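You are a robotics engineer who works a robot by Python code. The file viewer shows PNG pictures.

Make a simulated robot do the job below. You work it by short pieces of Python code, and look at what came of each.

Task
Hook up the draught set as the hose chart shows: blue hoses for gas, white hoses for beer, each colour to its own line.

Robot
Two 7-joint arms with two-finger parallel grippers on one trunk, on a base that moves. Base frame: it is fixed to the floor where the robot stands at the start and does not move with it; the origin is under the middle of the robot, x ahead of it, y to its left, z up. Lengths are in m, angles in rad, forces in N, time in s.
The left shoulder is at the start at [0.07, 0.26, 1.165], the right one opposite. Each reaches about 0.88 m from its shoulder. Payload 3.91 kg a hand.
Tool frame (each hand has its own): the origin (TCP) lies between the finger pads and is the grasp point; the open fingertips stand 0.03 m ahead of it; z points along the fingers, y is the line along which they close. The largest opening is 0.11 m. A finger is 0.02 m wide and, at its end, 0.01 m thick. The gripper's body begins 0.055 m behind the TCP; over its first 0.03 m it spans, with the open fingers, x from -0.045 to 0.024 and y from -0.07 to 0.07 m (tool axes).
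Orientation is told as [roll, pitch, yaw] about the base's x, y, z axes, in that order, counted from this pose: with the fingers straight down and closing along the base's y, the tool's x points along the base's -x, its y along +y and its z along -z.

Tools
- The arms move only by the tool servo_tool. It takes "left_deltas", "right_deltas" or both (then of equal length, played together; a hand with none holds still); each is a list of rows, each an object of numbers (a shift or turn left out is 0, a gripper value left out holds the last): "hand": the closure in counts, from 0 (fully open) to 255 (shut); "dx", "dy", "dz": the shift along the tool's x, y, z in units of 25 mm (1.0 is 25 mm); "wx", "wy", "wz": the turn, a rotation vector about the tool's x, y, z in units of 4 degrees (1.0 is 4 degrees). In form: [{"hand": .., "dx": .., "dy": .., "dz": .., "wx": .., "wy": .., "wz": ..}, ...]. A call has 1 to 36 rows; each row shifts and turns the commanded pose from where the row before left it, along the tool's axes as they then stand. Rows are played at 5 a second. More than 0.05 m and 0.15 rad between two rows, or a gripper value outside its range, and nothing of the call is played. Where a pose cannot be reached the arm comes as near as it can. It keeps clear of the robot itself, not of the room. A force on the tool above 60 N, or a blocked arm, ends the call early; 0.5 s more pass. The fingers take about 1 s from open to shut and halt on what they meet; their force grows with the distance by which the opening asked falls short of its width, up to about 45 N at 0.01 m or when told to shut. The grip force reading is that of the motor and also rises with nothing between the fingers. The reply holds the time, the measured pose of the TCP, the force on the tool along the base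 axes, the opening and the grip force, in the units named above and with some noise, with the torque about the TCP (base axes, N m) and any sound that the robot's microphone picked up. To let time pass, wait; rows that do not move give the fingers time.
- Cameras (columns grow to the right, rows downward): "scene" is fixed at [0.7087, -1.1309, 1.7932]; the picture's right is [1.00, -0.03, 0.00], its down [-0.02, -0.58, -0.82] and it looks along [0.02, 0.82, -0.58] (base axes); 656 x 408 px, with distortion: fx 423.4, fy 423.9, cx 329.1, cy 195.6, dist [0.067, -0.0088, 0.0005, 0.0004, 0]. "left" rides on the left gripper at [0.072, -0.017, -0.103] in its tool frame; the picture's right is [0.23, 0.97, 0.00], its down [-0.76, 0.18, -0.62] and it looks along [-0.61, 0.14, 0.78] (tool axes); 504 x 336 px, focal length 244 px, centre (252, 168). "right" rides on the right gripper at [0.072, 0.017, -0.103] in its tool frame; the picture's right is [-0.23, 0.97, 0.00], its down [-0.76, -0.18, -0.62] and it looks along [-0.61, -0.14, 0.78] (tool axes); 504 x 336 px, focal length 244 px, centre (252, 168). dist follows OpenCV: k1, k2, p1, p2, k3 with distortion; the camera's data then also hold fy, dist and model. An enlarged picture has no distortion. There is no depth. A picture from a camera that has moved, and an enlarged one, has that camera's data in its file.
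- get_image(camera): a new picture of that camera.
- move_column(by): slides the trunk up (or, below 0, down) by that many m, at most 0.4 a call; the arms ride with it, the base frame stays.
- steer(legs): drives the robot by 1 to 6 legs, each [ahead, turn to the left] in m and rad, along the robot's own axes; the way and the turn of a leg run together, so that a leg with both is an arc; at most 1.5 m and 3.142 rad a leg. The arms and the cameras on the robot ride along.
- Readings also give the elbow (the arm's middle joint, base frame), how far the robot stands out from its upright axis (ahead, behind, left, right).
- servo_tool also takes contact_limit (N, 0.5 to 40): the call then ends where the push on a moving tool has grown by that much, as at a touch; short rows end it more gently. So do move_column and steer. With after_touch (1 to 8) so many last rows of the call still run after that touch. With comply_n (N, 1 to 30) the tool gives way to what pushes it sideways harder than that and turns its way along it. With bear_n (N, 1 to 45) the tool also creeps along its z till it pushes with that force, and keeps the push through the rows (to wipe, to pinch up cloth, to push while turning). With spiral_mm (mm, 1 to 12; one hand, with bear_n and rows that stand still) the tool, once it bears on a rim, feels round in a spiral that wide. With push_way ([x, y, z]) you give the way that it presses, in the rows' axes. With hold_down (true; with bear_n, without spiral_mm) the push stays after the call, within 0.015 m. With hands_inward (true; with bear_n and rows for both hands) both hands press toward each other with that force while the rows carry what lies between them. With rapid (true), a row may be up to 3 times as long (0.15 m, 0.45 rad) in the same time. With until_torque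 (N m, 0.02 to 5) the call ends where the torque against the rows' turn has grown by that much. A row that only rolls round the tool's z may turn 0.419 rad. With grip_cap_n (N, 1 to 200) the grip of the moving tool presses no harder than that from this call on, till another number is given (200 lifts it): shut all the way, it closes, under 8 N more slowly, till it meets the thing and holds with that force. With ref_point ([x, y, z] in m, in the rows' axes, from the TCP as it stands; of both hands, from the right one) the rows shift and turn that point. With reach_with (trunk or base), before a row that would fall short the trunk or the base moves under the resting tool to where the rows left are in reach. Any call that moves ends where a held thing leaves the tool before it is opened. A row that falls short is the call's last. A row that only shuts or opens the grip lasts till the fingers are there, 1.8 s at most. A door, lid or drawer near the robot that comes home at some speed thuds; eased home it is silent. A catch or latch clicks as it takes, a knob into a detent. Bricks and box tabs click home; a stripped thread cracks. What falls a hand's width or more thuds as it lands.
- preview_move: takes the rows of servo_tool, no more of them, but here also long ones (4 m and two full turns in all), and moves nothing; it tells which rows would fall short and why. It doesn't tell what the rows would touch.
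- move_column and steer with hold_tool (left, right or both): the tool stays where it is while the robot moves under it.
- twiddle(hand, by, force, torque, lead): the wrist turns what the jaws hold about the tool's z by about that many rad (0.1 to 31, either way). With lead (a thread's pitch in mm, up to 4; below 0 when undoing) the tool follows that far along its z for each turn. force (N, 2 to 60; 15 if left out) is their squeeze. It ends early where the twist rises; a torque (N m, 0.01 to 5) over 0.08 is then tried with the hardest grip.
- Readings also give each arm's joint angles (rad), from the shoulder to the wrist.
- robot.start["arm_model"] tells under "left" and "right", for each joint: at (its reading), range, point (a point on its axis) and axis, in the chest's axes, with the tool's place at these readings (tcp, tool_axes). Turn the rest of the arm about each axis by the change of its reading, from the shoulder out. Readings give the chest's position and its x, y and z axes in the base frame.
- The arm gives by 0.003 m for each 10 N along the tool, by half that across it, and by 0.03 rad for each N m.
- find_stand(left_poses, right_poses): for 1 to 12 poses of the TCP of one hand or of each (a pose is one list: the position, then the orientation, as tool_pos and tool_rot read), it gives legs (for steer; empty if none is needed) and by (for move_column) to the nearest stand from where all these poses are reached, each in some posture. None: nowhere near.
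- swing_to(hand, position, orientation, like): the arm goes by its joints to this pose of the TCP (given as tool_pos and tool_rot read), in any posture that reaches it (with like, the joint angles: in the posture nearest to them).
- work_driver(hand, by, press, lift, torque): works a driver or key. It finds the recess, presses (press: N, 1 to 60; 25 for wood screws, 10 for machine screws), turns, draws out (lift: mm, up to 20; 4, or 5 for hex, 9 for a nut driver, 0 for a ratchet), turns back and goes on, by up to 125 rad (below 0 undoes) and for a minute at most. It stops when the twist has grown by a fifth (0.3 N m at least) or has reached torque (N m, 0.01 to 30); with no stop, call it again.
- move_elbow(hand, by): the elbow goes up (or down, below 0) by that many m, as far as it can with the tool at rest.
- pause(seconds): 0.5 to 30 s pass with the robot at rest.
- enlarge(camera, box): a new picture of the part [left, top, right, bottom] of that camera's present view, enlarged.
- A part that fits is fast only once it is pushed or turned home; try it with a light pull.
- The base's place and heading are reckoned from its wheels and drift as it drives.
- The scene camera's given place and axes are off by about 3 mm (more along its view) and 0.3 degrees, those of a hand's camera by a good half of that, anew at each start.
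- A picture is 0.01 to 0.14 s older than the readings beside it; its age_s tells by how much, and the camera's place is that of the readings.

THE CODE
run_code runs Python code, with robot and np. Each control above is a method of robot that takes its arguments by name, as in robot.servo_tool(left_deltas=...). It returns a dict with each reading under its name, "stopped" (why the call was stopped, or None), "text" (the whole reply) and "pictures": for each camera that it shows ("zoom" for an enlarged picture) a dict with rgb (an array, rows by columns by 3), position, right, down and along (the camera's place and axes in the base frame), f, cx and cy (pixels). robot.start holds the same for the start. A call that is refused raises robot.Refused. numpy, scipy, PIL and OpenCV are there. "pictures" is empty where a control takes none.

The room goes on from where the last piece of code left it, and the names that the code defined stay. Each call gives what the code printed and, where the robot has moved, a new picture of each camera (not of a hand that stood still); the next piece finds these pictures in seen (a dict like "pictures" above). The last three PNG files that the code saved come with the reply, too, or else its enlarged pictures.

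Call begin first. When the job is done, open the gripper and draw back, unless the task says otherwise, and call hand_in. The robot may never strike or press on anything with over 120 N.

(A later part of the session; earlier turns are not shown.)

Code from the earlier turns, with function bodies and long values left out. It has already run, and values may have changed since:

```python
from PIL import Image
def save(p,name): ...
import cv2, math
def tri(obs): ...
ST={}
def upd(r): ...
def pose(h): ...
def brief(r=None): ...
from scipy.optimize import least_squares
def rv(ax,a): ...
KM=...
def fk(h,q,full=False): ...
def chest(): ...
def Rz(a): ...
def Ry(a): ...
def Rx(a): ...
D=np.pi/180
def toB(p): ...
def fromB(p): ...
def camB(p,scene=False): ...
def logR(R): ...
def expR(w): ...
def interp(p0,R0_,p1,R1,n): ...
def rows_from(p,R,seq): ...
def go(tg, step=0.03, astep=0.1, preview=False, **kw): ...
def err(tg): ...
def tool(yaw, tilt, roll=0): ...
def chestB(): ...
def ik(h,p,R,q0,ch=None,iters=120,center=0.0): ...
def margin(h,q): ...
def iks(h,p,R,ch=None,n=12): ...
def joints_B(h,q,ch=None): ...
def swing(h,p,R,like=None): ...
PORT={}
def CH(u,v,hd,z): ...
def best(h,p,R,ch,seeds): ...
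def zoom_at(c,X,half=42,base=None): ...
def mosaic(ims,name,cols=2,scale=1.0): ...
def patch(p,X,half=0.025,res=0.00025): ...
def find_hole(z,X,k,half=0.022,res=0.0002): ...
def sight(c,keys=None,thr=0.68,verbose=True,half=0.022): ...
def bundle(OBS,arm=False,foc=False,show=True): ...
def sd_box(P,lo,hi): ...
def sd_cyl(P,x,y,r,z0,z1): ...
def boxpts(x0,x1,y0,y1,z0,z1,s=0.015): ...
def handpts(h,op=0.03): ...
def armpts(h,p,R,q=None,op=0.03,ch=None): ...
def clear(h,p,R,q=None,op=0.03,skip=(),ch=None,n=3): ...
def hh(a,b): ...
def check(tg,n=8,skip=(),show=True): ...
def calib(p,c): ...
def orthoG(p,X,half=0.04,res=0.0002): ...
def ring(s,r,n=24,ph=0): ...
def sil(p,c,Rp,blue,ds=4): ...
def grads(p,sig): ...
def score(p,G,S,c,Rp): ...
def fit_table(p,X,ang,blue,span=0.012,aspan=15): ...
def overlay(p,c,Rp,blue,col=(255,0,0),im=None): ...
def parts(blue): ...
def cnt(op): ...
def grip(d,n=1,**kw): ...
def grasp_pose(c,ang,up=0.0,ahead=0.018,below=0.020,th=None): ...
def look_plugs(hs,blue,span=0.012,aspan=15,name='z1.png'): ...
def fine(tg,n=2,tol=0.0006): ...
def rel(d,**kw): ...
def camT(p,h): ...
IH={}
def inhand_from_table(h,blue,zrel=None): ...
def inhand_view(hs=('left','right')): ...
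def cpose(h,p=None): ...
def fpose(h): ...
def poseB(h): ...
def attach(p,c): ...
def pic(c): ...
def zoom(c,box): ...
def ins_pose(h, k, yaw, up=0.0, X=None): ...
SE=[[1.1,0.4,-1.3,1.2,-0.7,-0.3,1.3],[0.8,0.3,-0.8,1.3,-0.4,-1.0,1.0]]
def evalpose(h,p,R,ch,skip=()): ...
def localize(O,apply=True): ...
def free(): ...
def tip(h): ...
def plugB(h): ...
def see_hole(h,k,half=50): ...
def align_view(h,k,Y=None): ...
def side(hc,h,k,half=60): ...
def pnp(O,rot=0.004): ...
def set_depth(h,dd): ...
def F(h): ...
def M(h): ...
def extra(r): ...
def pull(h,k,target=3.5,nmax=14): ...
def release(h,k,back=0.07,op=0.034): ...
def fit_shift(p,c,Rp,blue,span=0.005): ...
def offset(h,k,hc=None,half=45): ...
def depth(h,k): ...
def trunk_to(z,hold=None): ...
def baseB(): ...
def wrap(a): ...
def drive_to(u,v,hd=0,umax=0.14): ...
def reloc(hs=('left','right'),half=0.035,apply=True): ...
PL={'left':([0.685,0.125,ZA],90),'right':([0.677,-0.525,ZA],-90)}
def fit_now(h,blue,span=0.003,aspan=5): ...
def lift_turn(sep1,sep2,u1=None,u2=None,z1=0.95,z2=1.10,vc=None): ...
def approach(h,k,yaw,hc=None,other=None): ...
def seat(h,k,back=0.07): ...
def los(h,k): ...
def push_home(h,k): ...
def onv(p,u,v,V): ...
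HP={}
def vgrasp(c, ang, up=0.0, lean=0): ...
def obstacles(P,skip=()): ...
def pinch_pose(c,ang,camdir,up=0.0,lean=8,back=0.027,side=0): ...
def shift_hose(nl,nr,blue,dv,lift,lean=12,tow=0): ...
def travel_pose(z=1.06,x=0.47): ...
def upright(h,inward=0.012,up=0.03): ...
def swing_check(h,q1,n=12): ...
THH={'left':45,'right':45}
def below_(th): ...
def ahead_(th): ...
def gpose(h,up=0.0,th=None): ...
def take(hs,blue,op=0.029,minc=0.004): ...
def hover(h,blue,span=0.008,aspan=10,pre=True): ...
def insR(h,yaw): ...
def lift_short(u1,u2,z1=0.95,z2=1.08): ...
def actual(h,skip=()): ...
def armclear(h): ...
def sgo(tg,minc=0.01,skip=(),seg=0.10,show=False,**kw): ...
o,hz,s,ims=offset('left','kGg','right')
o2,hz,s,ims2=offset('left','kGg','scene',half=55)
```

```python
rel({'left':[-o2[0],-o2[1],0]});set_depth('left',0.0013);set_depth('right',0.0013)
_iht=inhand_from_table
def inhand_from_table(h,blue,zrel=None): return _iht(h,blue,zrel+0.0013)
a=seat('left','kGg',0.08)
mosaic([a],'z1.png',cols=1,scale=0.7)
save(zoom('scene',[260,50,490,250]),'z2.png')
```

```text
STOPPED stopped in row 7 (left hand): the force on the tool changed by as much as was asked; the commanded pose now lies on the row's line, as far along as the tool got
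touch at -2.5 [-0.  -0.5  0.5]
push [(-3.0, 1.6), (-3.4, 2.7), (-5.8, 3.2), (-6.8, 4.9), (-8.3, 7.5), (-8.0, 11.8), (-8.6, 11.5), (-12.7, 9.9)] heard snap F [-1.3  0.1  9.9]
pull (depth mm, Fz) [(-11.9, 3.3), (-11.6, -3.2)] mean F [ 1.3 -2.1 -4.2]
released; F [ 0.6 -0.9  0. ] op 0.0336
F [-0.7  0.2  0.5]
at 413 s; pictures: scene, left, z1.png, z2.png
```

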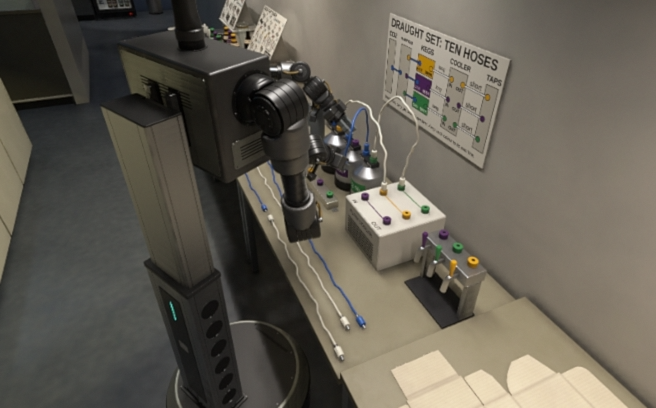

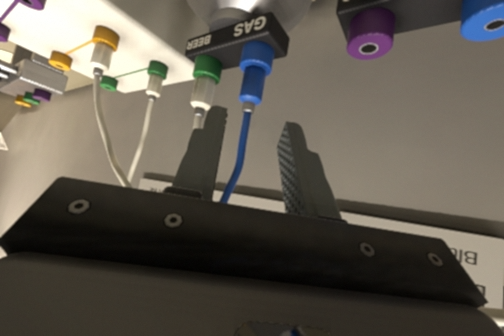

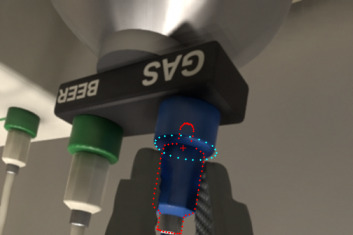

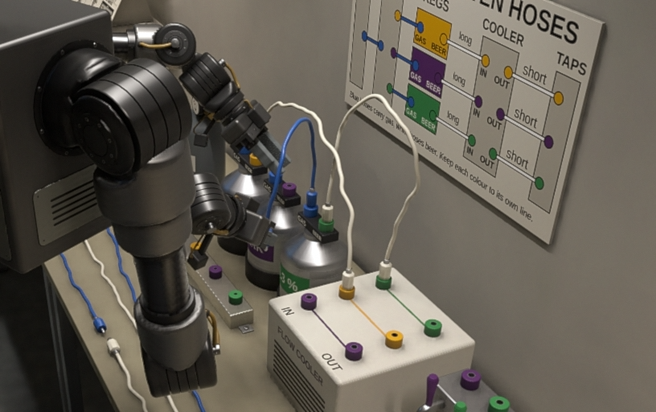

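```python
sgo({'left':([0.78,0.17,1.06],tool(-60,40))});grip({'left':0.10})
sgo({'left':([0.75,0.20,0.93],tool(-70,35))})
sgo({'right':ins_pose('right','mG',25,0.09,X=PORT['mG']+[-0.005,-0.02,0])},step=0.012,astep=0.06,show=True);print(F('right'),armclear('right'))
ims=approach('right','mG',25,'left');print(F('right'),armclear('right'))
mosaic(ims,'z1.png')
```

```text
clear {'right': (0.076, 'cooler', 'body')} hands (0.165, 'body', 'body') ikerr {'right': 0.0} margin {'right': 0.09}
[ 1.   0.3 -0.2] (0.196, 'cooler', 'j5')
right mG own lat -1.8 dep -0.7 (s 0.91, hole-map [-0.7  1.4]); side 0.7 (plug shift [ 0.7 -0.1 -1.2] s 0.26, hole s 0.89) -> offset [-0.1 -1.9] height 23.8
right mG own lat -0.8 dep 0.1 (s 0.89, hole-map [-0.4  1.6]); side -0.2 (plug shift [ 0.7  0.2 -0.9] s 0.33, hole s 0.80) -> offset [ 0.5 -0.7] height 8.6
[ 0.1  0.3 -0.1] (0.156, 'cooler', 'j5')
at 427 s; pictures: scene, right, left, z1.png
```

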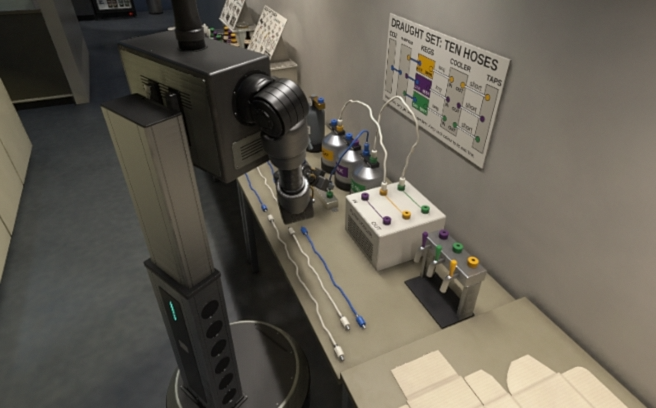

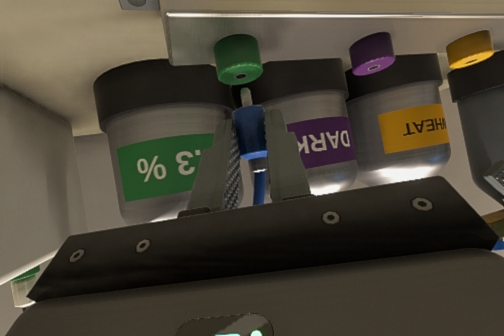

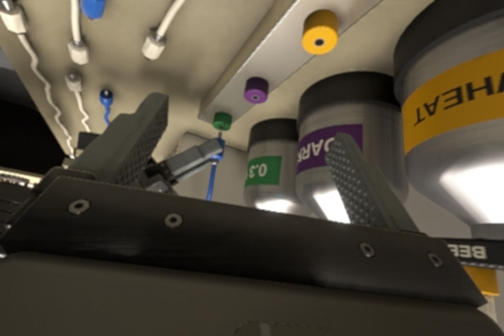

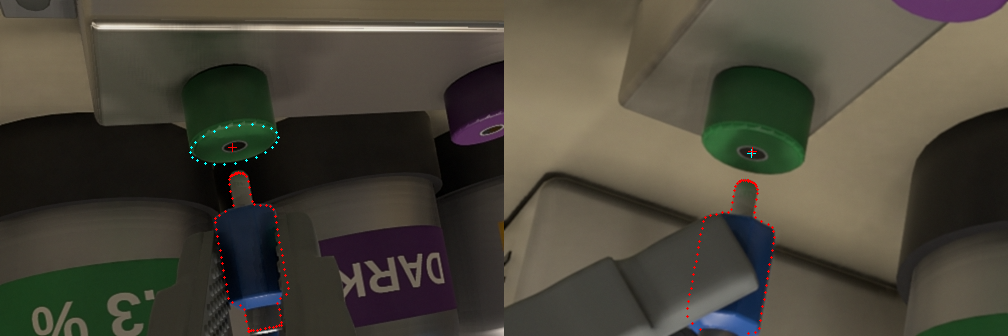

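```python
a=seat('right','mG',0.07)
sl=zoom_at('left',PORT['mG']+[0,0,0.02],half=45)
mosaic([a,sl],'z1.png',scale=0.7)
sgo({'left':([0.70,0.22,1.06],tool(-35,30)),'right':([0.69,-0.12,0.99],tool(55,35))})
trunk_to(1.43)
save(zoom('scene',[260,50,490,250]),'z2.png');print(ST['right_joint angles'],ST['left_joint angles'])
```

```text
STOPPED stopped in row 9 (right hand): the force on the tool changed by as much as was asked; the commanded pose now lies on the row's line, as far along as the tool got
touch at -2.3 [ 0.1 -0.  -0.7]
push [(-1.7, -0.7), (-3.2, 1.8), (-4.8, 4.3), (-6.5, 5.8), (-7.4, 6.5), (-7.8, 10.4), (-7.9, 11.0), (-10.8, 9.5)] heard snap F [-1.3 -1.6  9.5]
pull (depth mm, Fz) [(-10.7, 2.0), (-11.5, -1.5), (-11.5, -3.0), (-11.5, -5.6)] mean F [ 1.4  4.7 -5.5]
released; F [ 0.1  0.6 -0.6] op 0.0336
F [-1.1 -0.8 -0.3]
[0.232, 0.244, -1.173, 2.115, 1.098, -1.456, -0.361] [1.114, 0.794, -1.234, 1.642, -1.093, -0.133, 1.161]
at 447 s; pictures: scene, right, left, z1.png, z2.png
```

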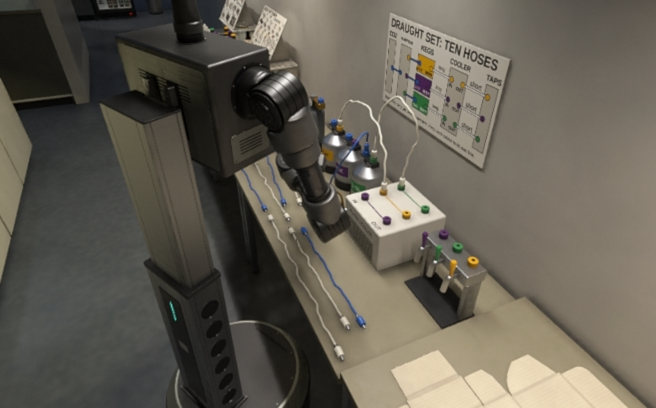

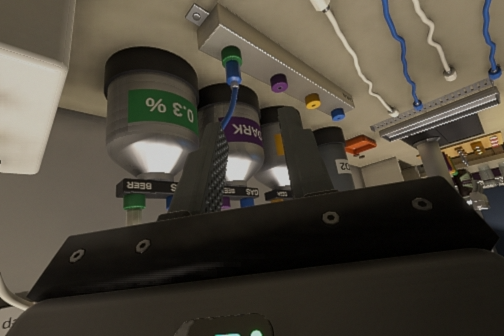

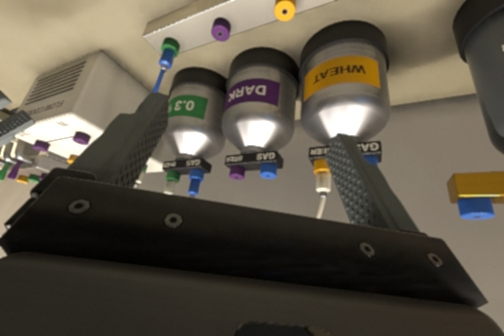

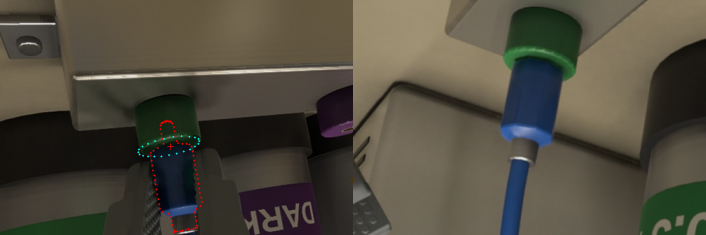

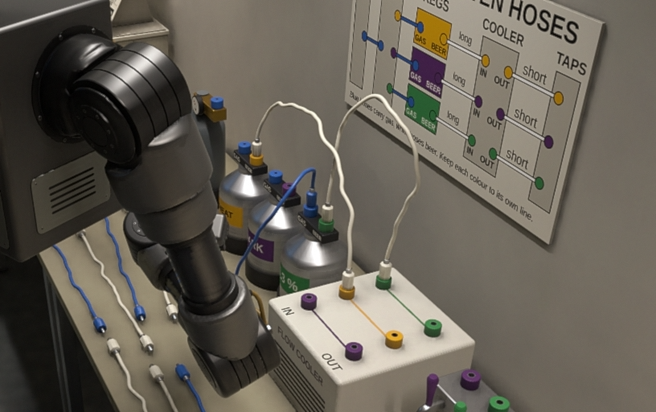

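```python
def hop_to(u,v,hd):
    b=baseB();w=np.array([u,v])-b[:2];a=math.atan2(w[1],w[0])/D;L=np.linalg.norm(w)
    if abs(wrap(a-b[2]))>90: a=wrap(a+180);L=-L
    legs=[[0,wrap(a-b[2])*D],[L,0],[0,wrap(hd-a)*D]];legs=[[float(x) for x in l] for l in legs if abs(l[0])+abs(l[1])>0.004]
    r=upd(robot.steer(legs=legs));print('drove',np.round(legs,2).tolist(),r['stopped'],baseB())
hop_to(0.15,-0.36,0)
grip({'left':0.034,'right':0.034})
sgo({'left':([0.66,-0.10,1.04],tool(-45,25)),'right':([0.66,-0.60,1.06],tool(45,25))})
reloc();Image.fromarray(np.zeros((4,4,3),np.uint8)).save('z1.png');print(ST['right_joint angles'],ST['left_joint angles'])
```

```text
drove [[0.0, 0.11], [-0.18, 0.0], [0.0, -0.59]] None [ 0.1556 -0.3541  0.9569]
clear {'left': (0.155, 'cooler', 'finger'), 'right': (0.179, 'handles', 'finger')} hands (0.25, 'body', 'body') ikerr {'left': 0.0, 'right': 0.013} margin {'left': 0.37, 'right': 0.02}
Traceback (most recent call last):
  File "code85", line 9, in <module>
    sgo({'left':([0.66,-0.10,1.04],tool(-45,25)),'right':([0.66,-0.60,1.06],tool(45,25))})
    ~~~^^^^^^^^^^^^^^^^^^^^^^^^^^^^^^^^^^^^^^^^^^^^^^^^^^^^^^^^^^^^^^^^^^^^^^^^^^^^^^^^^^^
  File "code78", line 11, in sgo
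    check(tg,skip=skip);raise RuntimeError('not played: clearance %.3f; %s'%(c,pv))
                        ^^^^^^^^^^^^^^^^^^^^^^^^^^^^^^^^^^^^^^^^^^^^^^^^^^^^^^^^^^^
RuntimeError: not played: clearance 0.155; right hand would fall short: row 8 (row 8: the arm would meet the robot's body; short by 0.004 m and 0.0 rad; another posture of the arm reaches the last pose; with reach_with the robot looks for a place from which the rows are in reach)
at 452 s; pictures: scene, right, left
```

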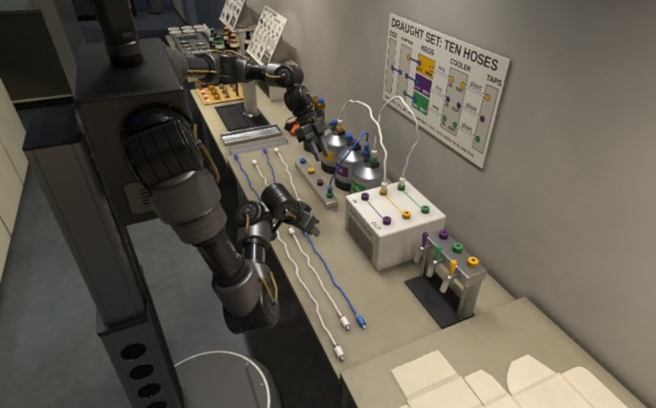

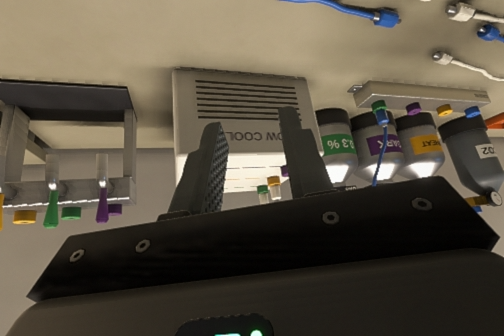

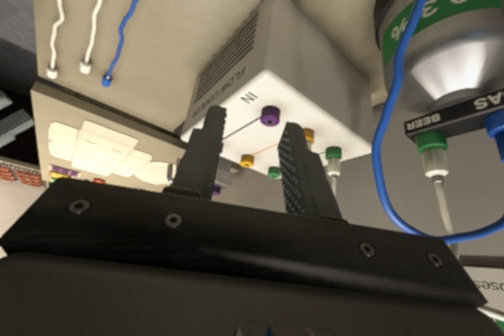

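```python
ARCH=[]
def add_arch(a,b,L):
    A=PORT[a]+[0,0,0.037];B=PORT[b]+[0,0,0.037];t=np.linspace(0,1,30)[:,None]
    for k in np.arange(0.02,0.5,0.005):
        k1=max(0.02,k+(B[2]-A[2])/2);k2=max(0.02,k-(B[2]-A[2])/2)
        P=(1-t)**3*A+3*t*(1-t)**2*(A+[0,0,k1])+3*t*t*(1-t)*(B+[0,0,k2])+t**3*B
        if np.linalg.norm(np.diff(P,axis=0),axis=1).sum()>L: break
    ARCH.append((a+'-'+b,P))
add_arch('kGb','iG',0.6);add_arch('kYb','iY',0.6);add_arch('kGg','mG',0.41)
def hoseclear(h,p=None,R=None,q=None,op=None):
    if p is None: p,R=poseB(h);q=np.array(ST[h+'_joint angles'])
    P,r,nm=armpts(h,np.array(p,float),R,q,op or ST[h+'_opening']);out=[]
    for n,A in ARCH:
        d=np.linalg.norm(P[:,None]-A[None],axis=2).min(1)-r-0.0035;out.append((round(float(d.min()),3),n,nm[int(d.argmin())]))
    return sorted(out)[:2]
print(hoseclear('left'),poseB('left')[0])
sgo({'left':([0.64,-0.10,1.02],tool(-45,25)),'right':([0.64,-0.60,0.99],tool(45,25))})
reloc();Image.fromarray(np.zeros((4,4,3),np.uint8)).save('z1.png');print(ST['right_joint angles'],ST['left_joint angles'])
```

```text
[(0.091, 'kGg-mG', 'body'), (0.134, 'kYb-iY', 'body')] [ 0.7246 -0.1079  1.0749]
left iP(0.6,0.6)
right 
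too few
[0.168, -0.049, -0.005, 1.908, 0.949, -1.883, -1.653] [0.927, 0.881, -1.251, 1.944, -1.047, -0.475, 1.539]
at 454 s; pictures: scene, right, left
```

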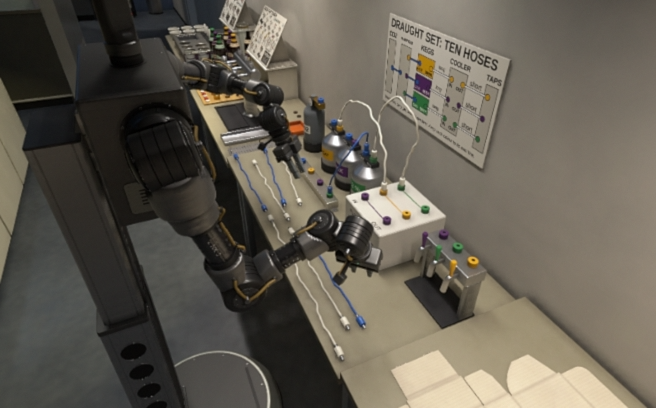

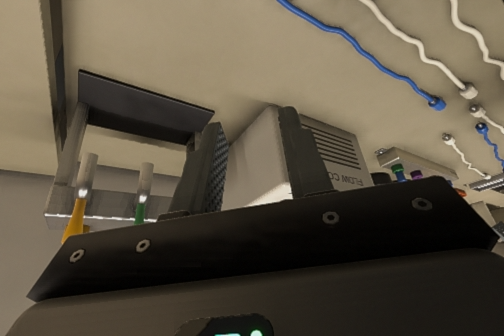

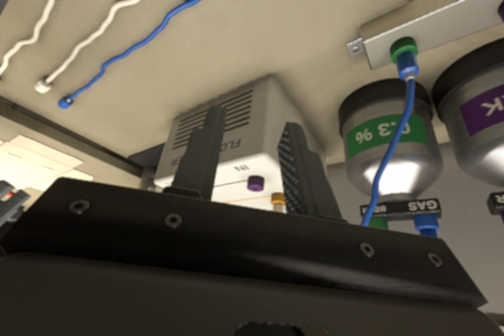

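```python
PL['left']=HP['H10L'];PL['right']=HP['H10R']
sgo({'left':([0.60,-0.09,0.95],tool(-90,10))})
print(go({'right':(np.r_[PL['right'][0][:2],0.86],tool(90,-10))},preview=True))
for th in(45,48,51): print(th,[go({'right':gpose('right',up,th)},preview=True)[:90] for up in(0.035,0)])
for q in iks('right',np.r_[PL['right'][0][:2],0.95],tool(90,0)): print(np.round(q,2))
```

```text
every row is in reach
45 ['every row is in reach', 'every row is in reach']
48 ['every row is in reach', 'every row is in reach']
51 ['every row is in reach', 'every row is in reach']
[ 1.3   0.56 -1.96  1.78 -1.09 -0.33  1.19]
[ 0.13  0.07 -0.19  1.84  0.24 -1.96 -1.6 ]
at 456 s; pictures: scene, left
```

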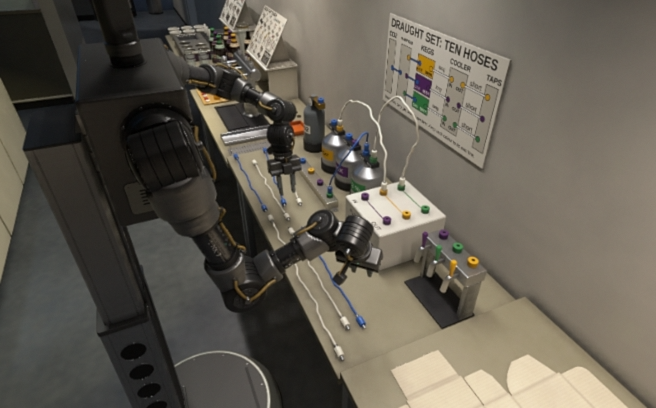

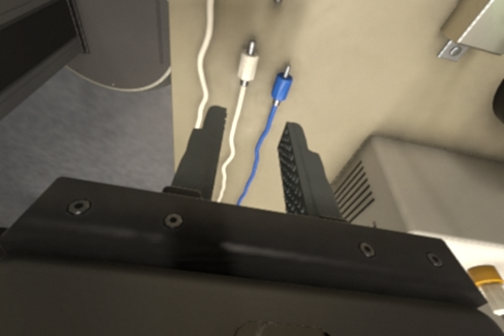

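```python
def hover(h,blue,span=0.008,aspan=10,pre=True):
    c,an=PL[h]
    if pre: sgo({h:(np.r_[c[:2],0.87],tool(an+180,-10))})
    for th in(45,47,49,51,53,55):
        if all('every row' in go({h:gpose(h,up,th-1.5)},preview=True) for up in(0.035,0)): break
    else: raise RuntimeError('no grip angle in reach')
    THH[h]=th;sgo({h:gpose(h,0.035)});upd(robot.pause(seconds=0.5))
    s=fit_now(h,blue,span,aspan);print(h,'theta',th,'hover fit',PL[h][0],round(PL[h][1],1),round(s,2))
    if s<0.35: save({'rgb':overlay(zoom_at(h,PL[h][0],half=70),PL[h][0],Rz(PL[h][1]*D),blue)},'z1.png');raise RuntimeError('poor fit')
def pick_seq(first,blue):
    second='left' if first=='right' else 'right'
    hover(first,blue)
    if not take([first],blue): raise RuntimeError('take')
    a=np.array(Image.open('z1.png'))[:,:504];upright(first)
    hover(second,blue,span=0.014)
    if not take([second],blue): raise RuntimeError('take')
    mosaic([a,np.array(Image.open('z1.png'))[:,:504]],'z1.png',scale=0.7);upright(second)
pick_seq('right',0)
```

```text
right theta 45 hover fit [ 0.6017 -0.5869  0.7707] -89.0 0.56
STOPPED stopped in row 11 (right hand): the force on the tool changed by as much as was asked; the commanded pose now lies on the row's line, as far along as the tool got
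right touch z off mm -2.5 plug [ 0.6019 -0.586   0.7707] -89.0 scores 0.59 0.59 lateral [0.2 0.3] ang err 0.3
right in hand [-0.0012 -0.0001  0.0274] [ 0.7066 -0.0057  0.7076] 0.44
opening 0.0178 45.2
left theta 45 hover fit [ 0.5949 -0.1362  0.7707] 90.9 0.55
STOPPED stopped in row 11 (left hand): the force on the tool changed by as much as was asked; the commanded pose now lies on the row's line, as far along as the tool got
left touch z off mm -1.9 plug [ 0.5946 -0.136   0.7707] 90.8 scores 0.58 0.55 lateral [-1.3  1.4] ang err 0.2
left in hand [-0.0014  0.0024  0.0276] [ 0.7009 -0.0935  0.7071] 0.35
opening 0.0179 45.0
at 488 s; pictures: scene, right, left, z1.png
```

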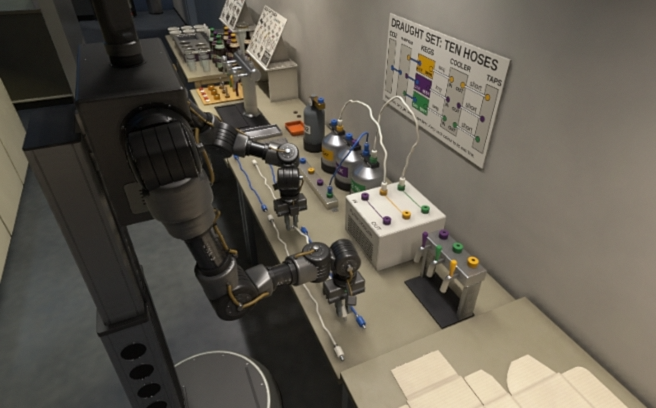

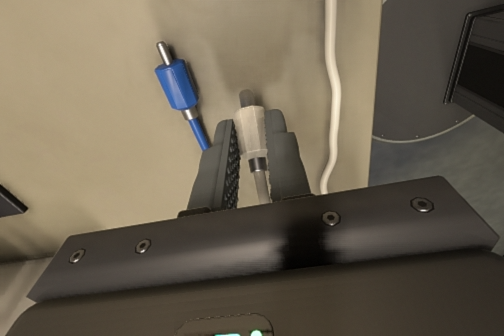

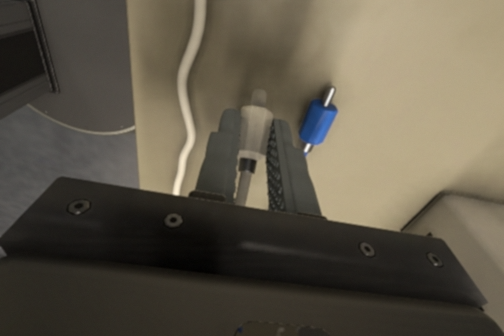

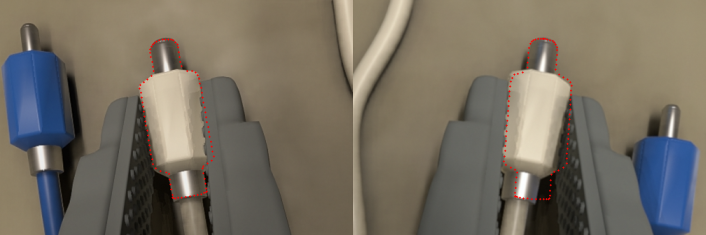

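```python
def square(h):
    a=IH[h]['R'][:,0].copy();a[1]=0;a/=np.linalg.norm(a);y=np.array([0,1.,0]);IH[h]['R']=np.stack([a,y,np.cross(a,y)],1);IH[h]['c'][1]={'left':0.0003,'right':0.0}[h]
_iht2=inhand_from_table
def inhand_from_table(h,blue,zrel=None):
    im=_iht2(h,blue,zrel);square(h);return im
for h in IH: square(h)
lift_short(0.60,0.64,0.92,1.06)
mosaic(inhand_view(),'z1.png',scale=0.7);print(ST['right_joint angles'],ST['left_joint angles'])
for u,v,hd in((0.30,-0.38,0),(0.30,-0.38,-10),(0.30,-0.42,-10),(0.30,-0.42,-20),(0.32,-0.45,0)):
    ch=CH(u,v,hd,1.33);print(u,v,hd,[evalpose('left',*ins_pose('left','oG',y,-0.013),ch,['oG'])[:2] for y in(-5,-20)],[evalpose('right',*ins_pose('right','tG',y,-0.013),ch,['tG'])[:2] for y in(10,30)])
for y in(0,-10,-20,-30):
    p,R=ins_pose('left','oG',y,-0.013);m,q=best('left',p,R,CH(0.3,-0.42,-10,1.33),SE);c0=chestB;chestB=lambda:CH(0.3,-0.42,-10,1.33);print(y,hoseclear('left',p,R,q,0.02));chestB=c0
```

```text
[0.194, -0.147, -0.105, 2.072, 1.325, -1.974, -1.939] [0.738, 0.782, -1.096, 2.075, -0.766, -0.599, 1.333]
0.3 -0.38 0 [(0.49, (0.022, 'cooler', 'finger')), (0.58, (0.022, 'cooler', 'finger'))] [(0.63, (0.001, 'handles', 'finger')), (0.75, (0.0, 'handles', 'finger'))]
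0.3 -0.38 -10 [(0.69, (0.022, 'cooler', 'finger')), (0.74, (0.022, 'cooler', 'finger'))] [(0.66, (0.001, 'handles', 'finger')), (0.72, (0.0, 'handles', 'finger'))]
0.3 -0.42 -10 [(0.74, (0.022, 'cooler', 'finger')), (0.73, (0.022, 'cooler', 'finger'))] [(0.62, (0.001, 'handles', 'finger')), (0.71, (0.0, 'handles', 'finger'))]
0.3 -0.42 -20 [(0.64, (0.022, 'cooler', 'finger')), (0.68, (0.022, 'cooler', 'finger'))] [(0.58, (0.001, 'handles', 'finger')), (0.64, (0.0, 'handles', 'finger'))]
0.32 -0.45 0 [(0.66, (0.022, 'cooler', 'finger')), (0.76, (0.022, 'cooler', 'finger'))] [(0.5, (0.001, 'handles', 'finger')), (0.7, (0.0, 'handles', 'finger'))]
0 [(0.074, 'kYb-iY', 'j5'), (0.083, 'kGb-iG', 'body')]
-10 [(0.061, 'kYb-iY', 'j5'), (0.076, 'kGb-iG', 'body')]
-20 [(0.048, 'kYb-iY', 'j5'), (0.068, 'kGb-iG', 'body')]
-30 [(0.034, 'kYb-iY', 'j5'), (0.056, 'kGb-iG', 'body')]
at 495 s; pictures: scene, right, left, z1.png
```

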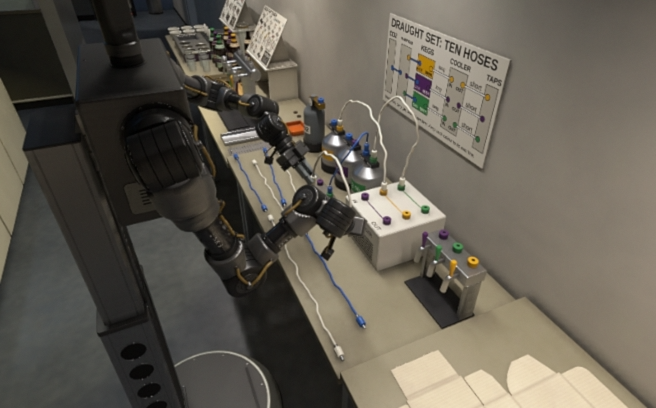

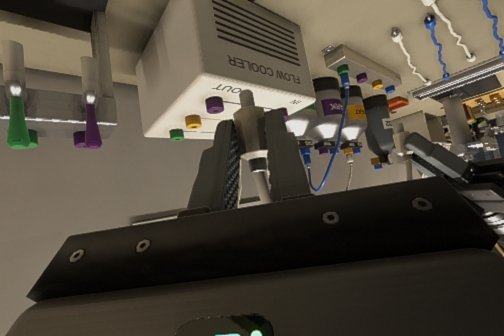

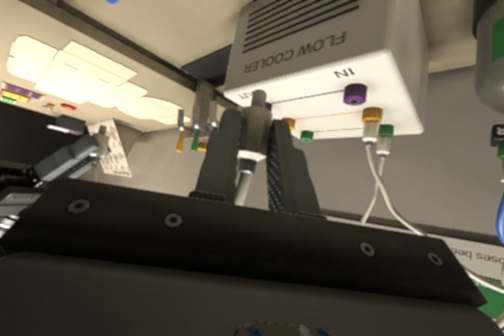

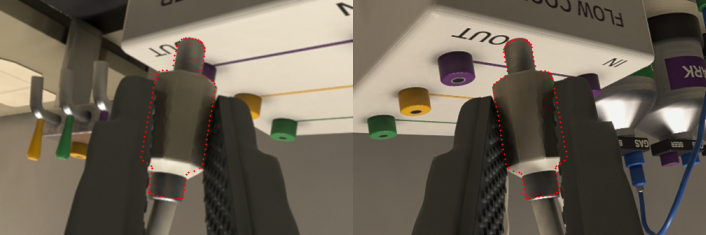

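```python
_ob3=obstacles
def obstacles(P,skip=()):
    o=_ob3(P,skip);o['handles']=np.min([sd_cyl(P,0.877,v,0.010,0.92,0.993) for v in(-0.548,-0.613,-0.678)],0);o['spouts']=sd_box(P,[0.852,-0.69,0.88],[0.92,-0.535,0.94]);return o
print([clear('right',*ins_pose('right','tG',y,-0.013),None,0.034,['tG']) for y in(0,15,30)])
hop_to(0.29,-0.41,-8)
t={'left':([0.84,-0.34,1.08],insR('left',-25)),'right':([0.82,-0.61,1.09],insR('right',30))}
check(t);print(go(t,preview=True))
for q in iks('right',*t['right']): print(np.round(q,2))
```

```text
[[(0.024, 'tP', 'finger'), (0.025, 'tY', 'finger'), (0.025, 'taps', 'finger')], [(0.022, 'handles', 'finger'), (0.024, 'tY', 'finger'), (0.025, 'taps', 'finger')], [(0.018, 'handles', 'finger'), (0.024, 'tY', 'finger'), (0.025, 'taps', 'finger')]]
drove [[0.0, -0.41], [0.15, 0.0], [0.0, 0.25]] None [ 0.287  -0.4134 -8.6688]
clear {'left': (0.103, 'oP', 'finger'), 'right': (0.073, 'handles', 'finger')} hands (0.155, 'body', 'body') ikerr {'left': 0.0, 'right': 0.0} margin {'left': 0.39, 'right': 0.07}
right hand would fall short: row 4, 5, 6 (row 4: the arm would meet the robot's body; short by 0.011 m and 0.017 rad; another posture of the arm reaches the last pose; with reach_with the robot looks for a place from which the rows are in reach)
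[ 0.95  0.65 -1.2   1.95 -0.82 -0.72  1.61]
[ 0.32 -0.36 -0.05  1.94  1.07 -1.68 -1.65]
at 499 s; pictures: scene, right, left
```

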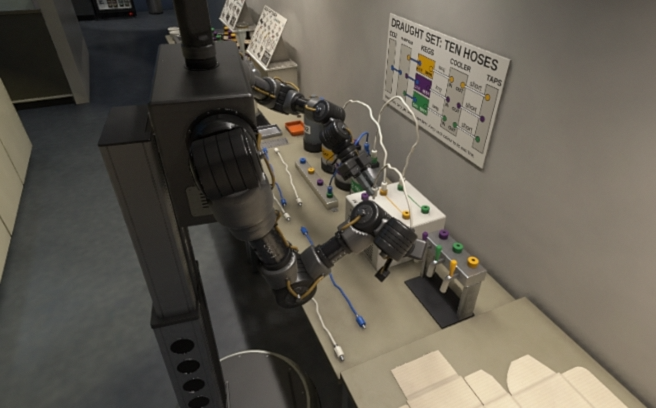

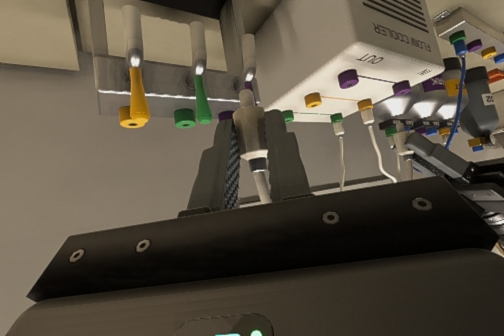

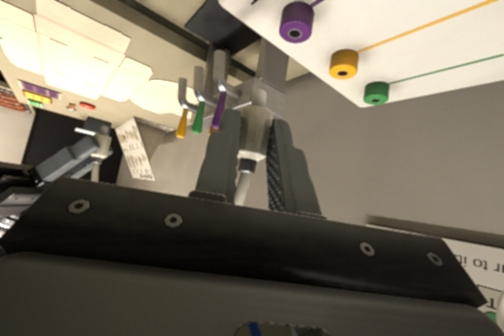

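```python
def chain_rows(h,wps,step=0.045,astep=0.14):
    p,R=poseB(h);seq=[];p0,R0_=p,R
    for p1,R1 in wps:
        p1=np.array(p1,float);n=max(1,int(np.ceil(np.linalg.norm(p1-p)/step)),int(np.ceil(np.linalg.norm(logR(R.T@R1))/astep)));seq+=interp(p,R,p1,R1,n);p,R=p1,R1
    return rows_from(p0,R0_,seq)
p,R=poseB('right');print(p,ST['right_joint angles'])
for nm,w in (('a',[(p+[0,-0.04,0],tool(0,45)),(p+[0,-0.04,0],tool(0,80)),t['right']]),('b',[(p+[0,-0.04,0],tool(10,80)),t['right']]),('c',[(p+[0,-0.06,0],tool(-8,50)),(p+[0,-0.06,0],tool(-8,80)),(p+[0,-0.03,0],tool(30,80)),t['right']]),('d',[(p,tool(42,85)),t['right']])):
    rows=chain_rows('right',w);print(nm,len(rows),robot.preview_move(right_deltas=rows)['text'][:150])
q1=np.array([0.95,0.65,-1.2,1.95,-0.82,-0.72,1.61]);q1,e=ik('right',p,R,q1);q0=np.array(ST['right_joint angles']);c,C=chestB()
print(q1,e,[np.round(C@fk('right',q0+(q1-q0)*s)[0]+c-p,2) for s in(0.25,0.5,0.75)])
```

```text
[ 0.7418 -0.6454  1.0605] [0.195, -0.148, -0.105, 2.07, 1.323, -1.972, -1.939]
a 17 right hand would fall short: row 4, 5, 6, 7, 8, 9, 10, 11, 16, 17 (row 4: the arm would meet the robot's body; short by 0.005 m and 0.087 rad; another
b 12 right hand would fall short: row 1, 2, 3, 4, 5, 6, 10, 11, 12 (row 1: the arm would meet the robot's body; short by 0.006 m and 0.122 rad; another pos
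c 21 right hand would fall short: row 3, 4, 5, 6, 7, 8, 9, 10, 11, 13, 14, 15, 16, 21 (row 3: the arm would meet the robot's body; short by 0.009 m and 0.1
d 11 right hand would fall short: row 1, 2, 3, 4, 5, 10, 11 (row 1: the arm would meet the robot's body; short by 0.0 m and 0.14 rad; another posture of th
[ 0.7986  0.8679 -1.21    2.1015 -0.6598 -0.5663  1.3508] 4.524230231523076e-07 [array([ 0.08, -0.06,  0.07]), array([ 0.13, -0.03,  0.15]), array([0.11, 0.04, 0.12])]
at 499 s; pictures: scene
```

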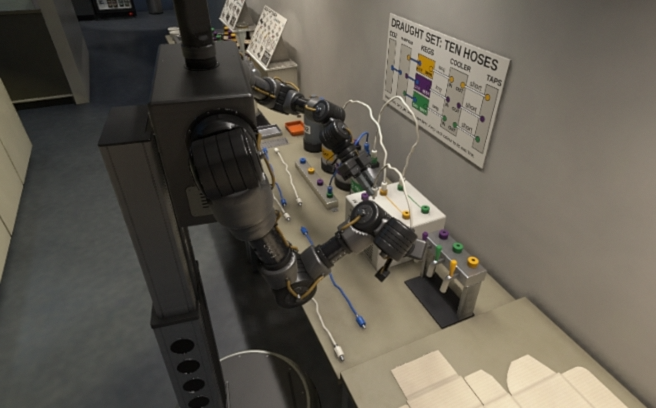

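```python
for dy in(-0.12,-0.2):
  pp=p+[0,dy,0.0]
  for nm,w in (('a',[(pp,tool(20,45)),(pp,tool(10,80)),(pp,tool(30,50)),t['right']]),('b',[(pp,tool(40,45)),(pp,tool(40,85)),(pp,tool(30,50)),t['right']]),('c',[(pp,tool(0,50)),(pp,tool(-15,75)),(pp,tool(30,80)),t['right']])):
    rows=chain_rows('right',w);print(dy,nm,len(rows),robot.preview_move(right_deltas=rows)['text'][:150])
```

```text
-0.12 a 17 right hand would fall short: row 4, 5, 6, 7, 8, 11, 12, 13 (row 4: the arm would meet the robot's body; short by 0.0 m and 0.052 rad; another posture 
-0.12 b 17 right hand would fall short: row 1, 2, 3, 4, 5, 6, 7, 8, 12, 13, 14, 16, 17 (row 1: the arm would meet the robot's body; short by 0.016 m and 0.0 rad;
-0.12 c 21 right hand would fall short: row 3, 4, 5, 6, 7, 8, 9, 10, 12, 13, 14, 15, 16 (row 3: the arm would meet the robot's body; short by 0.013 m and 0.07 ra
-0.2 a 21 right hand would fall short: row 8, 9, 10, 13, 14, 15, 16, 17, 18, 19, 20, 21 (row 8: the arm would meet the robot's body; short by 0.001 m and 0.122 
-0.2 b 21 right hand would fall short: row 1, 2, 3, 4, 5, 6, 7, 8, 9, 10, 14, 15, 16, 17, 18, 19, 20, 21 (row 1: the arm would meet the robot's body; short by 0
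-0.2 c 22 right hand would fall short: row 5, 6, 7, 8, 9, 10, 12, 13, 14, 15, 16 (row 5: the arm would meet the robot's body; short by 0.033 m and 0.122 rad; an
at 499 s; pictures: scene
```

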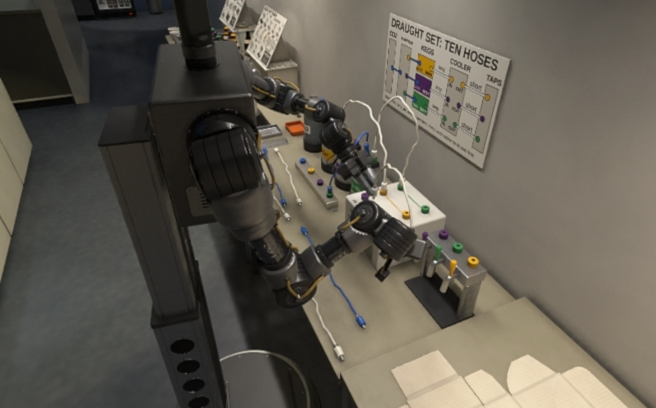

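```python
def plan_branch(h,q1,n=6):
    q0=np.array(ST[h+'_joint angles']);c,C=chestB();p0,R0_=fk(h,q0);p1,R1=fk(h,q1);m=KM[h]['rng'];W=interp(p0,R0_,p1,R1,n)
    def res(x):
        Q=np.vstack([q0,x.reshape(-1,7),q1]);r=[np.diff(Q,axis=0).ravel()*0.6]
        for q,(pw,Rw) in zip(Q[1:-1],W):
            pp,RR=fk(h,q);r+=[(pp-pw)*30,logR(Rw.T@RR)*1.5,[max(0,0.02-q[1])*10]]
        return np.concatenate(r)
    x0=np.array([q0+(q1-q0)*k/n for k in range(1,n)]).ravel()
    s=least_squares(res,np.clip(x0,np.tile(m[:,0]+0.06,n-1),np.tile(m[:,1]-0.06,n-1)),bounds=(np.tile(m[:,0]+0.05,n-1),np.tile(m[:,1]-0.05,n-1)));Q=np.vstack([s.x.reshape(-1,7),q1])
    for q,(pw,Rw) in zip(Q,W):
        pp,RR=fk(h,q);print(np.round(q,2),'dp',np.round(pp-pw,3),'deg',round(np.linalg.norm(logR(Rw.T@RR))/D),clear(h,C@pp+c,C@RR,q,0.02,n=1))
    return Q
def run_branch(h,Q):
    for q in Q:
        c,C=chestB();pp,RR=fk(h,q);r=swing(h,C@pp+c,C@RR,like=q);d=np.abs(np.array(ST[h+'_joint angles'])-q).max()
        if r['stopped'] or d>0.5: print('off plan',np.round(q,2),ST[h+'_joint angles']);break
    print(ST[h+'_joint angles'])
q1,e=ik('right',p+[0,0,0.03],R,[0.8,0.87,-1.21,2.1,-0.66,-0.57,1.35]);Q=plan_branch('right',q1)
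```

```text
[ 0.21  0.02 -0.35  2.12  1.15 -1.91 -1.48] dp [-0.001 -0.     0.001] deg 10 [(0.113, 'handles', 'finger')]
[ 0.15  0.1  -0.47  2.19  0.73 -1.7  -0.89] dp [-0.001  0.001  0.001] deg 20 [(0.115, 'handles', 'finger')]
[ 0.14  0.46 -0.7   2.25  0.18 -1.29  0.02] dp [-0.001  0.002 -0.   ] deg 27 [(0.12, 'handles', 'finger')]
[ 0.39  0.8  -0.89  2.21 -0.33 -0.84  0.83] dp [-0.001  0.001 -0.001] deg 17 [(0.119, 'handles', 'finger')]
[ 0.66  0.88 -1.05  2.18 -0.61 -0.64  1.24] dp [-0.     0.    -0.001] deg 7 [(0.122, 'handles', 'finger')]
[ 0.87  0.88 -1.2   2.16 -0.76 -0.57  1.47] dp [0. 0. 0.] deg 0 [(0.125, 'handles', 'finger')]
at 499 s; pictures: none, as the robot has not moved
```

```python
run_branch('right',Q)
sgo(t,step=0.012,astep=0.06,show=True);trunk_to(1.35,'both');reloc();print(ST['right_joint angles'],hoseclear('left'))
mosaic(inhand_view(),'z1.png',scale=0.7)
```

```text
Traceback (most recent call last):
  File "code94", line 2, in <module>
    run_branch('right',Q)
    ~~~~~~~~~~^^^^^^^^^^^
  File "code93", line 16, in run_branch
    c,C=chestB();pp,RR=fk(h,q);r=swing(h,C@pp+c,C@RR,like=q);d=np.abs(np.array(ST[h+'_joint angles'])-q).max()
                                 ~~~~~^^^^^^^^^^^^^^^^^^^^^^
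  File "code10", line 7, in swing
    r=upd(robot.swing_to(hand=h,position=[float(x) for x in fromB(p)],orientation=[float(x) for x in R2rpy(FR['R']@R)],**kw))
          ~~~~~~~~~~~~~~^^^^^^^^^^^^^^^^^^^^^^^^^^^^^^^^^^^^^^^^^^^^^^^^^^^^^^^^^^^^^^^^^^^^^^^^^^^^^^^^^^^^^^^^^^^^^^^^^^^^
Refused: it found no way there; nothing moved
at 502 s; pictures: scene, right
```

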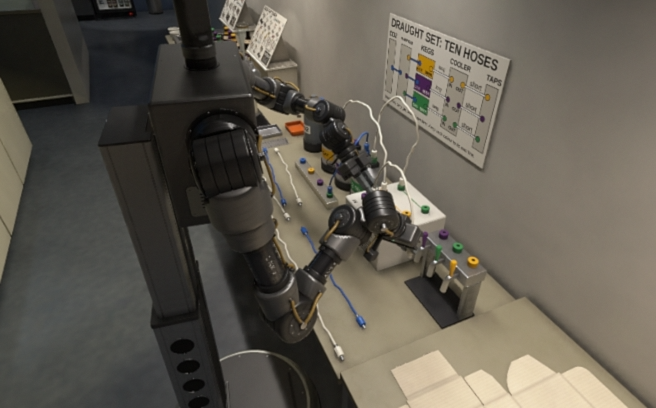

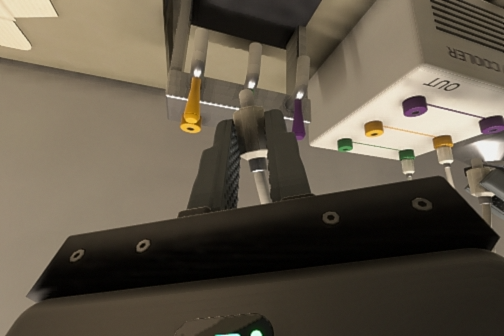

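```python
upd(robot.pause(seconds=0.5));print(ST['right_joint angles'],poseB('right')[0])
def camgap(h,q):
    p,R,P,A=fk(h,q,True);cam=p+R@np.array([0.081,(-1 if h=='left' else 1)*0.019,-0.115]);S=np.array([P[4]+(P[3]-P[4])*t for t in(0,0.15,0.3,0.5)])
    return float(np.linalg.norm(S-cam,axis=1).min())
print([round(camgap('right',q),3) for q in Q],round(camgap('right',np.array(ST['right_joint angles'])),3))
def plan_branch(h,q1,n=6,gap=0.125):
    q0=np.array(ST[h+'_joint angles']);c,C=chestB();p0,R0_=fk(h,q0);p1,R1=fk(h,q1);m=KM[h]['rng'];W=interp(p0,R0_,p1,R1,n)
    def res(x):
        Q=np.vstack([q0,x.reshape(-1,7),q1]);r=[np.diff(Q,axis=0).ravel()*0.8,[max(0,gap-camgap(h,q))*60 for q in np.vstack([Q[1:-1],(Q[1:]+Q[:-1])/2])]]
        for q,(pw,Rw) in zip(Q[1:-1],W):
            pp,RR=fk(h,q);r+=[(pp-pw)*30,logR(Rw.T@RR)*0.8,[max(0,0.02-q[1])*10]]
        return np.concatenate(r)
    x0=np.array([q0+(q1-q0)*k/n for k in range(1,n)]).ravel()
    s=least_squares(res,np.clip(x0,np.tile(m[:,0]+0.06,n-1),np.tile(m[:,1]-0.06,n-1)),bounds=(np.tile(m[:,0]+0.05,n-1),np.tile(m[:,1]-0.05,n-1)));Q=np.vstack([s.x.reshape(-1,7),q1])
    for q,(pw,Rw) in zip(Q,W):
        pp,RR=fk(h,q);print(np.round(q,2),'dp',np.round(pp-pw,3),'deg',round(np.linalg.norm(logR(Rw.T@RR))/D),'gap',round(camgap(h,q),3),clear(h,C@pp+c,C@RR,q,0.02,n=1))
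    return Q
Q=plan_branch('right',q1,n=5)
```

```text
[0.14, 0.087, -0.449, 2.196, 0.721, -1.705, -0.904] [ 0.7414 -0.644   1.072 ]
[0.092, 0.081, 0.099, 0.147, 0.165, 0.171] 0.081
[-0.13  0.23 -0.6   2.16  0.56 -0.66 -0.8 ] dp [ 0.     0.    -0.001] deg 42 gap 0.145 [(0.118, 'handles', 'finger')]
[ 0.04  0.52 -0.69  2.22  0.25 -0.9  -0.07] dp [-0.     0.    -0.001] deg 29 gap 0.126 [(0.12, 'handles', 'finger')]
[ 0.28  0.75 -0.85  2.23 -0.1  -0.87  0.53] dp [ 0.     0.    -0.001] deg 22 gap 0.137 [(0.12, 'handles', 'finger')]
[ 0.57  0.87 -1.02  2.2  -0.45 -0.73  1.04] dp [ 0.  0. -0.] deg 13 gap 0.157 [(0.121, 'handles', 'finger')]
[ 0.87  0.88 -1.2   2.16 -0.76 -0.57  1.47] dp [0. 0. 0.] deg 0 gap 0.171 [(0.125, 'handles', 'finger')]
at 502 s; pictures: scene
```

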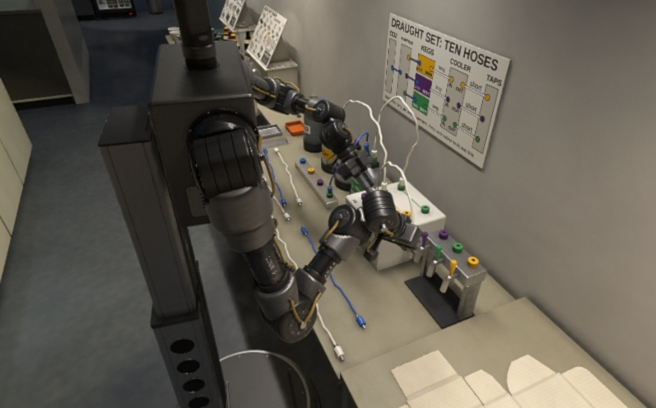

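```python
run_branch('right',Q)
sgo(t,step=0.012,astep=0.06,show=True);trunk_to(1.35,'both');reloc();print(ST['right_joint angles'],hoseclear('left'))
mosaic(inhand_view(),'z1.png',scale=0.7)
```

```text
Traceback (most recent call last):
  File "code96", line 2, in <module>
    run_branch('right',Q)
    ~~~~~~~~~~^^^^^^^^^^^
  File "code93", line 16, in run_branch
    c,C=chestB();pp,RR=fk(h,q);r=swing(h,C@pp+c,C@RR,like=q);d=np.abs(np.array(ST[h+'_joint angles'])-q).max()
                                 ~~~~~^^^^^^^^^^^^^^^^^^^^^^
  File "code10", line 7, in swing
    r=upd(robot.swing_to(hand=h,position=[float(x) for x in fromB(p)],orientation=[float(x) for x in R2rpy(FR['R']@R)],**kw))
          ~~~~~~~~~~~~~~^^^^^^^^^^^^^^^^^^^^^^^^^^^^^^^^^^^^^^^^^^^^^^^^^^^^^^^^^^^^^^^^^^^^^^^^^^^^^^^^^^^^^^^^^^^^^^^^^^^^
Refused: it found no way there; nothing moved
at 502 s; pictures: scene
```

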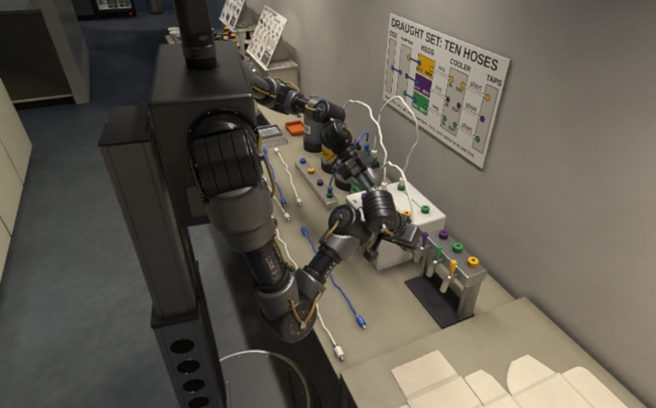

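```python
p,R=poseB('right');c,C=chestB();print(R[:,2])
for nm,w in [('Q0',[(p,C@fk('right',Q[0])[1])]),('Q0-Q2-t',[(p,C@fk('right',Q[0])[1]),(p,C@fk('right',Q[2])[1]),t['right']]),('t',[t['right']]),('fwd',[(p+[0.1,0,0.02],R)]),('out',[(p+[0.0,-0.1,0.0],R)]),('up85',[(p,tool(45,85))]),('yaw70',[(p,tool(70,70))])]:
    rows=chain_rows('right',w);print(nm,len(rows),robot.preview_move(right_deltas=rows)['text'][:170])
```

```text
[ 0.5572  0.1396 -0.8186]
Q0 6 every row is in reach
Q0-Q2-t 13 every row is in reach
t 2 right hand would fall short: row 2 (row 2: the arm would meet the robot's body; short by 0.021 m and 0.07 rad; another posture of the arm reaches the last pose; with reac
fwd 3 every row is in reach
out 3 every row is in reach
up85 7 right hand would fall short: row 2, 3, 4, 5, 6, 7 (row 2: the arm would meet the robot's body; short by 0.0 m and 0.07 rad; another posture of the arm reaches the last po
yaw70 8 right hand would fall short: row 4, 5, 6, 7, 8 (row 4: the arm would meet the robot's body; short by 0.0 m and 0.122 rad; another posture of the arm reaches the last pose
at 502 s; pictures: scene
```

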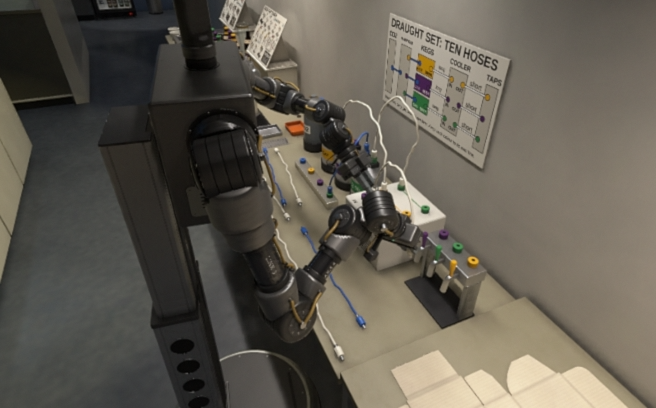

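```python
R_0=C@fk('right',Q[0])[1];R_2=C@fk('right',Q[2])[1]
go({'right':(p,R_0)},astep=0.07);print(ST['right_joint angles'],actual('right'))
go({'right':(p,R_2)},astep=0.07);print(ST['right_joint angles'],actual('right'))
sgo(t,step=0.012,astep=0.06,show=True);trunk_to(1.35,'both');reloc();print(ST['right_joint angles'],hoseclear('left'))
mosaic(inhand_view(),'z1.png',scale=0.7)
```

```text
[-0.246, -0.017, -0.291, 2.161, 0.209, -0.642, -0.878] [(0.116, 'handles', 'finger'), (0.136, 'spouts', 'finger'), (0.183, 'taps', 'finger')]
[0.009, 0.447, -0.326, 2.204, -0.517, -0.86, 0.394] [(0.116, 'handles', 'finger'), (0.141, 'spouts', 'finger'), (0.184, 'taps', 'finger')]
clear {'left': (0.104, 'oP', 'finger'), 'right': (0.073, 'handles', 'finger')} hands (0.155, 'body', 'body') ikerr {'left': 0.0, 'right': 0.0} margin {'left': 0.4, 'right': 0.19}
left oY(1.7,2.2) oG(1.6,2.1) tP(0.1,4.1) tG(0.3,3.8) tY(0.3,3.7)
right oY(1.4,4.7) oG(0.8,3.5) tP(0.1,2.6) tG(0.4,3.0) tY(0.7,3.1)
localize shift mm [-0.7 -3.1 -0.1] deg 0.02 res mm [0.8 0.8 0.6 0.4 0.3 0.8 0.3 0.4 0.2 0.1]
[0.862, 0.482, -0.702, 2.037, -1.47, -0.761, 1.859] [(0.113, 'kYb-iY', 'body'), (0.122, 'kGg-mG', 'elbow')]
at 512 s; pictures: scene, right, left, z1.png
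```

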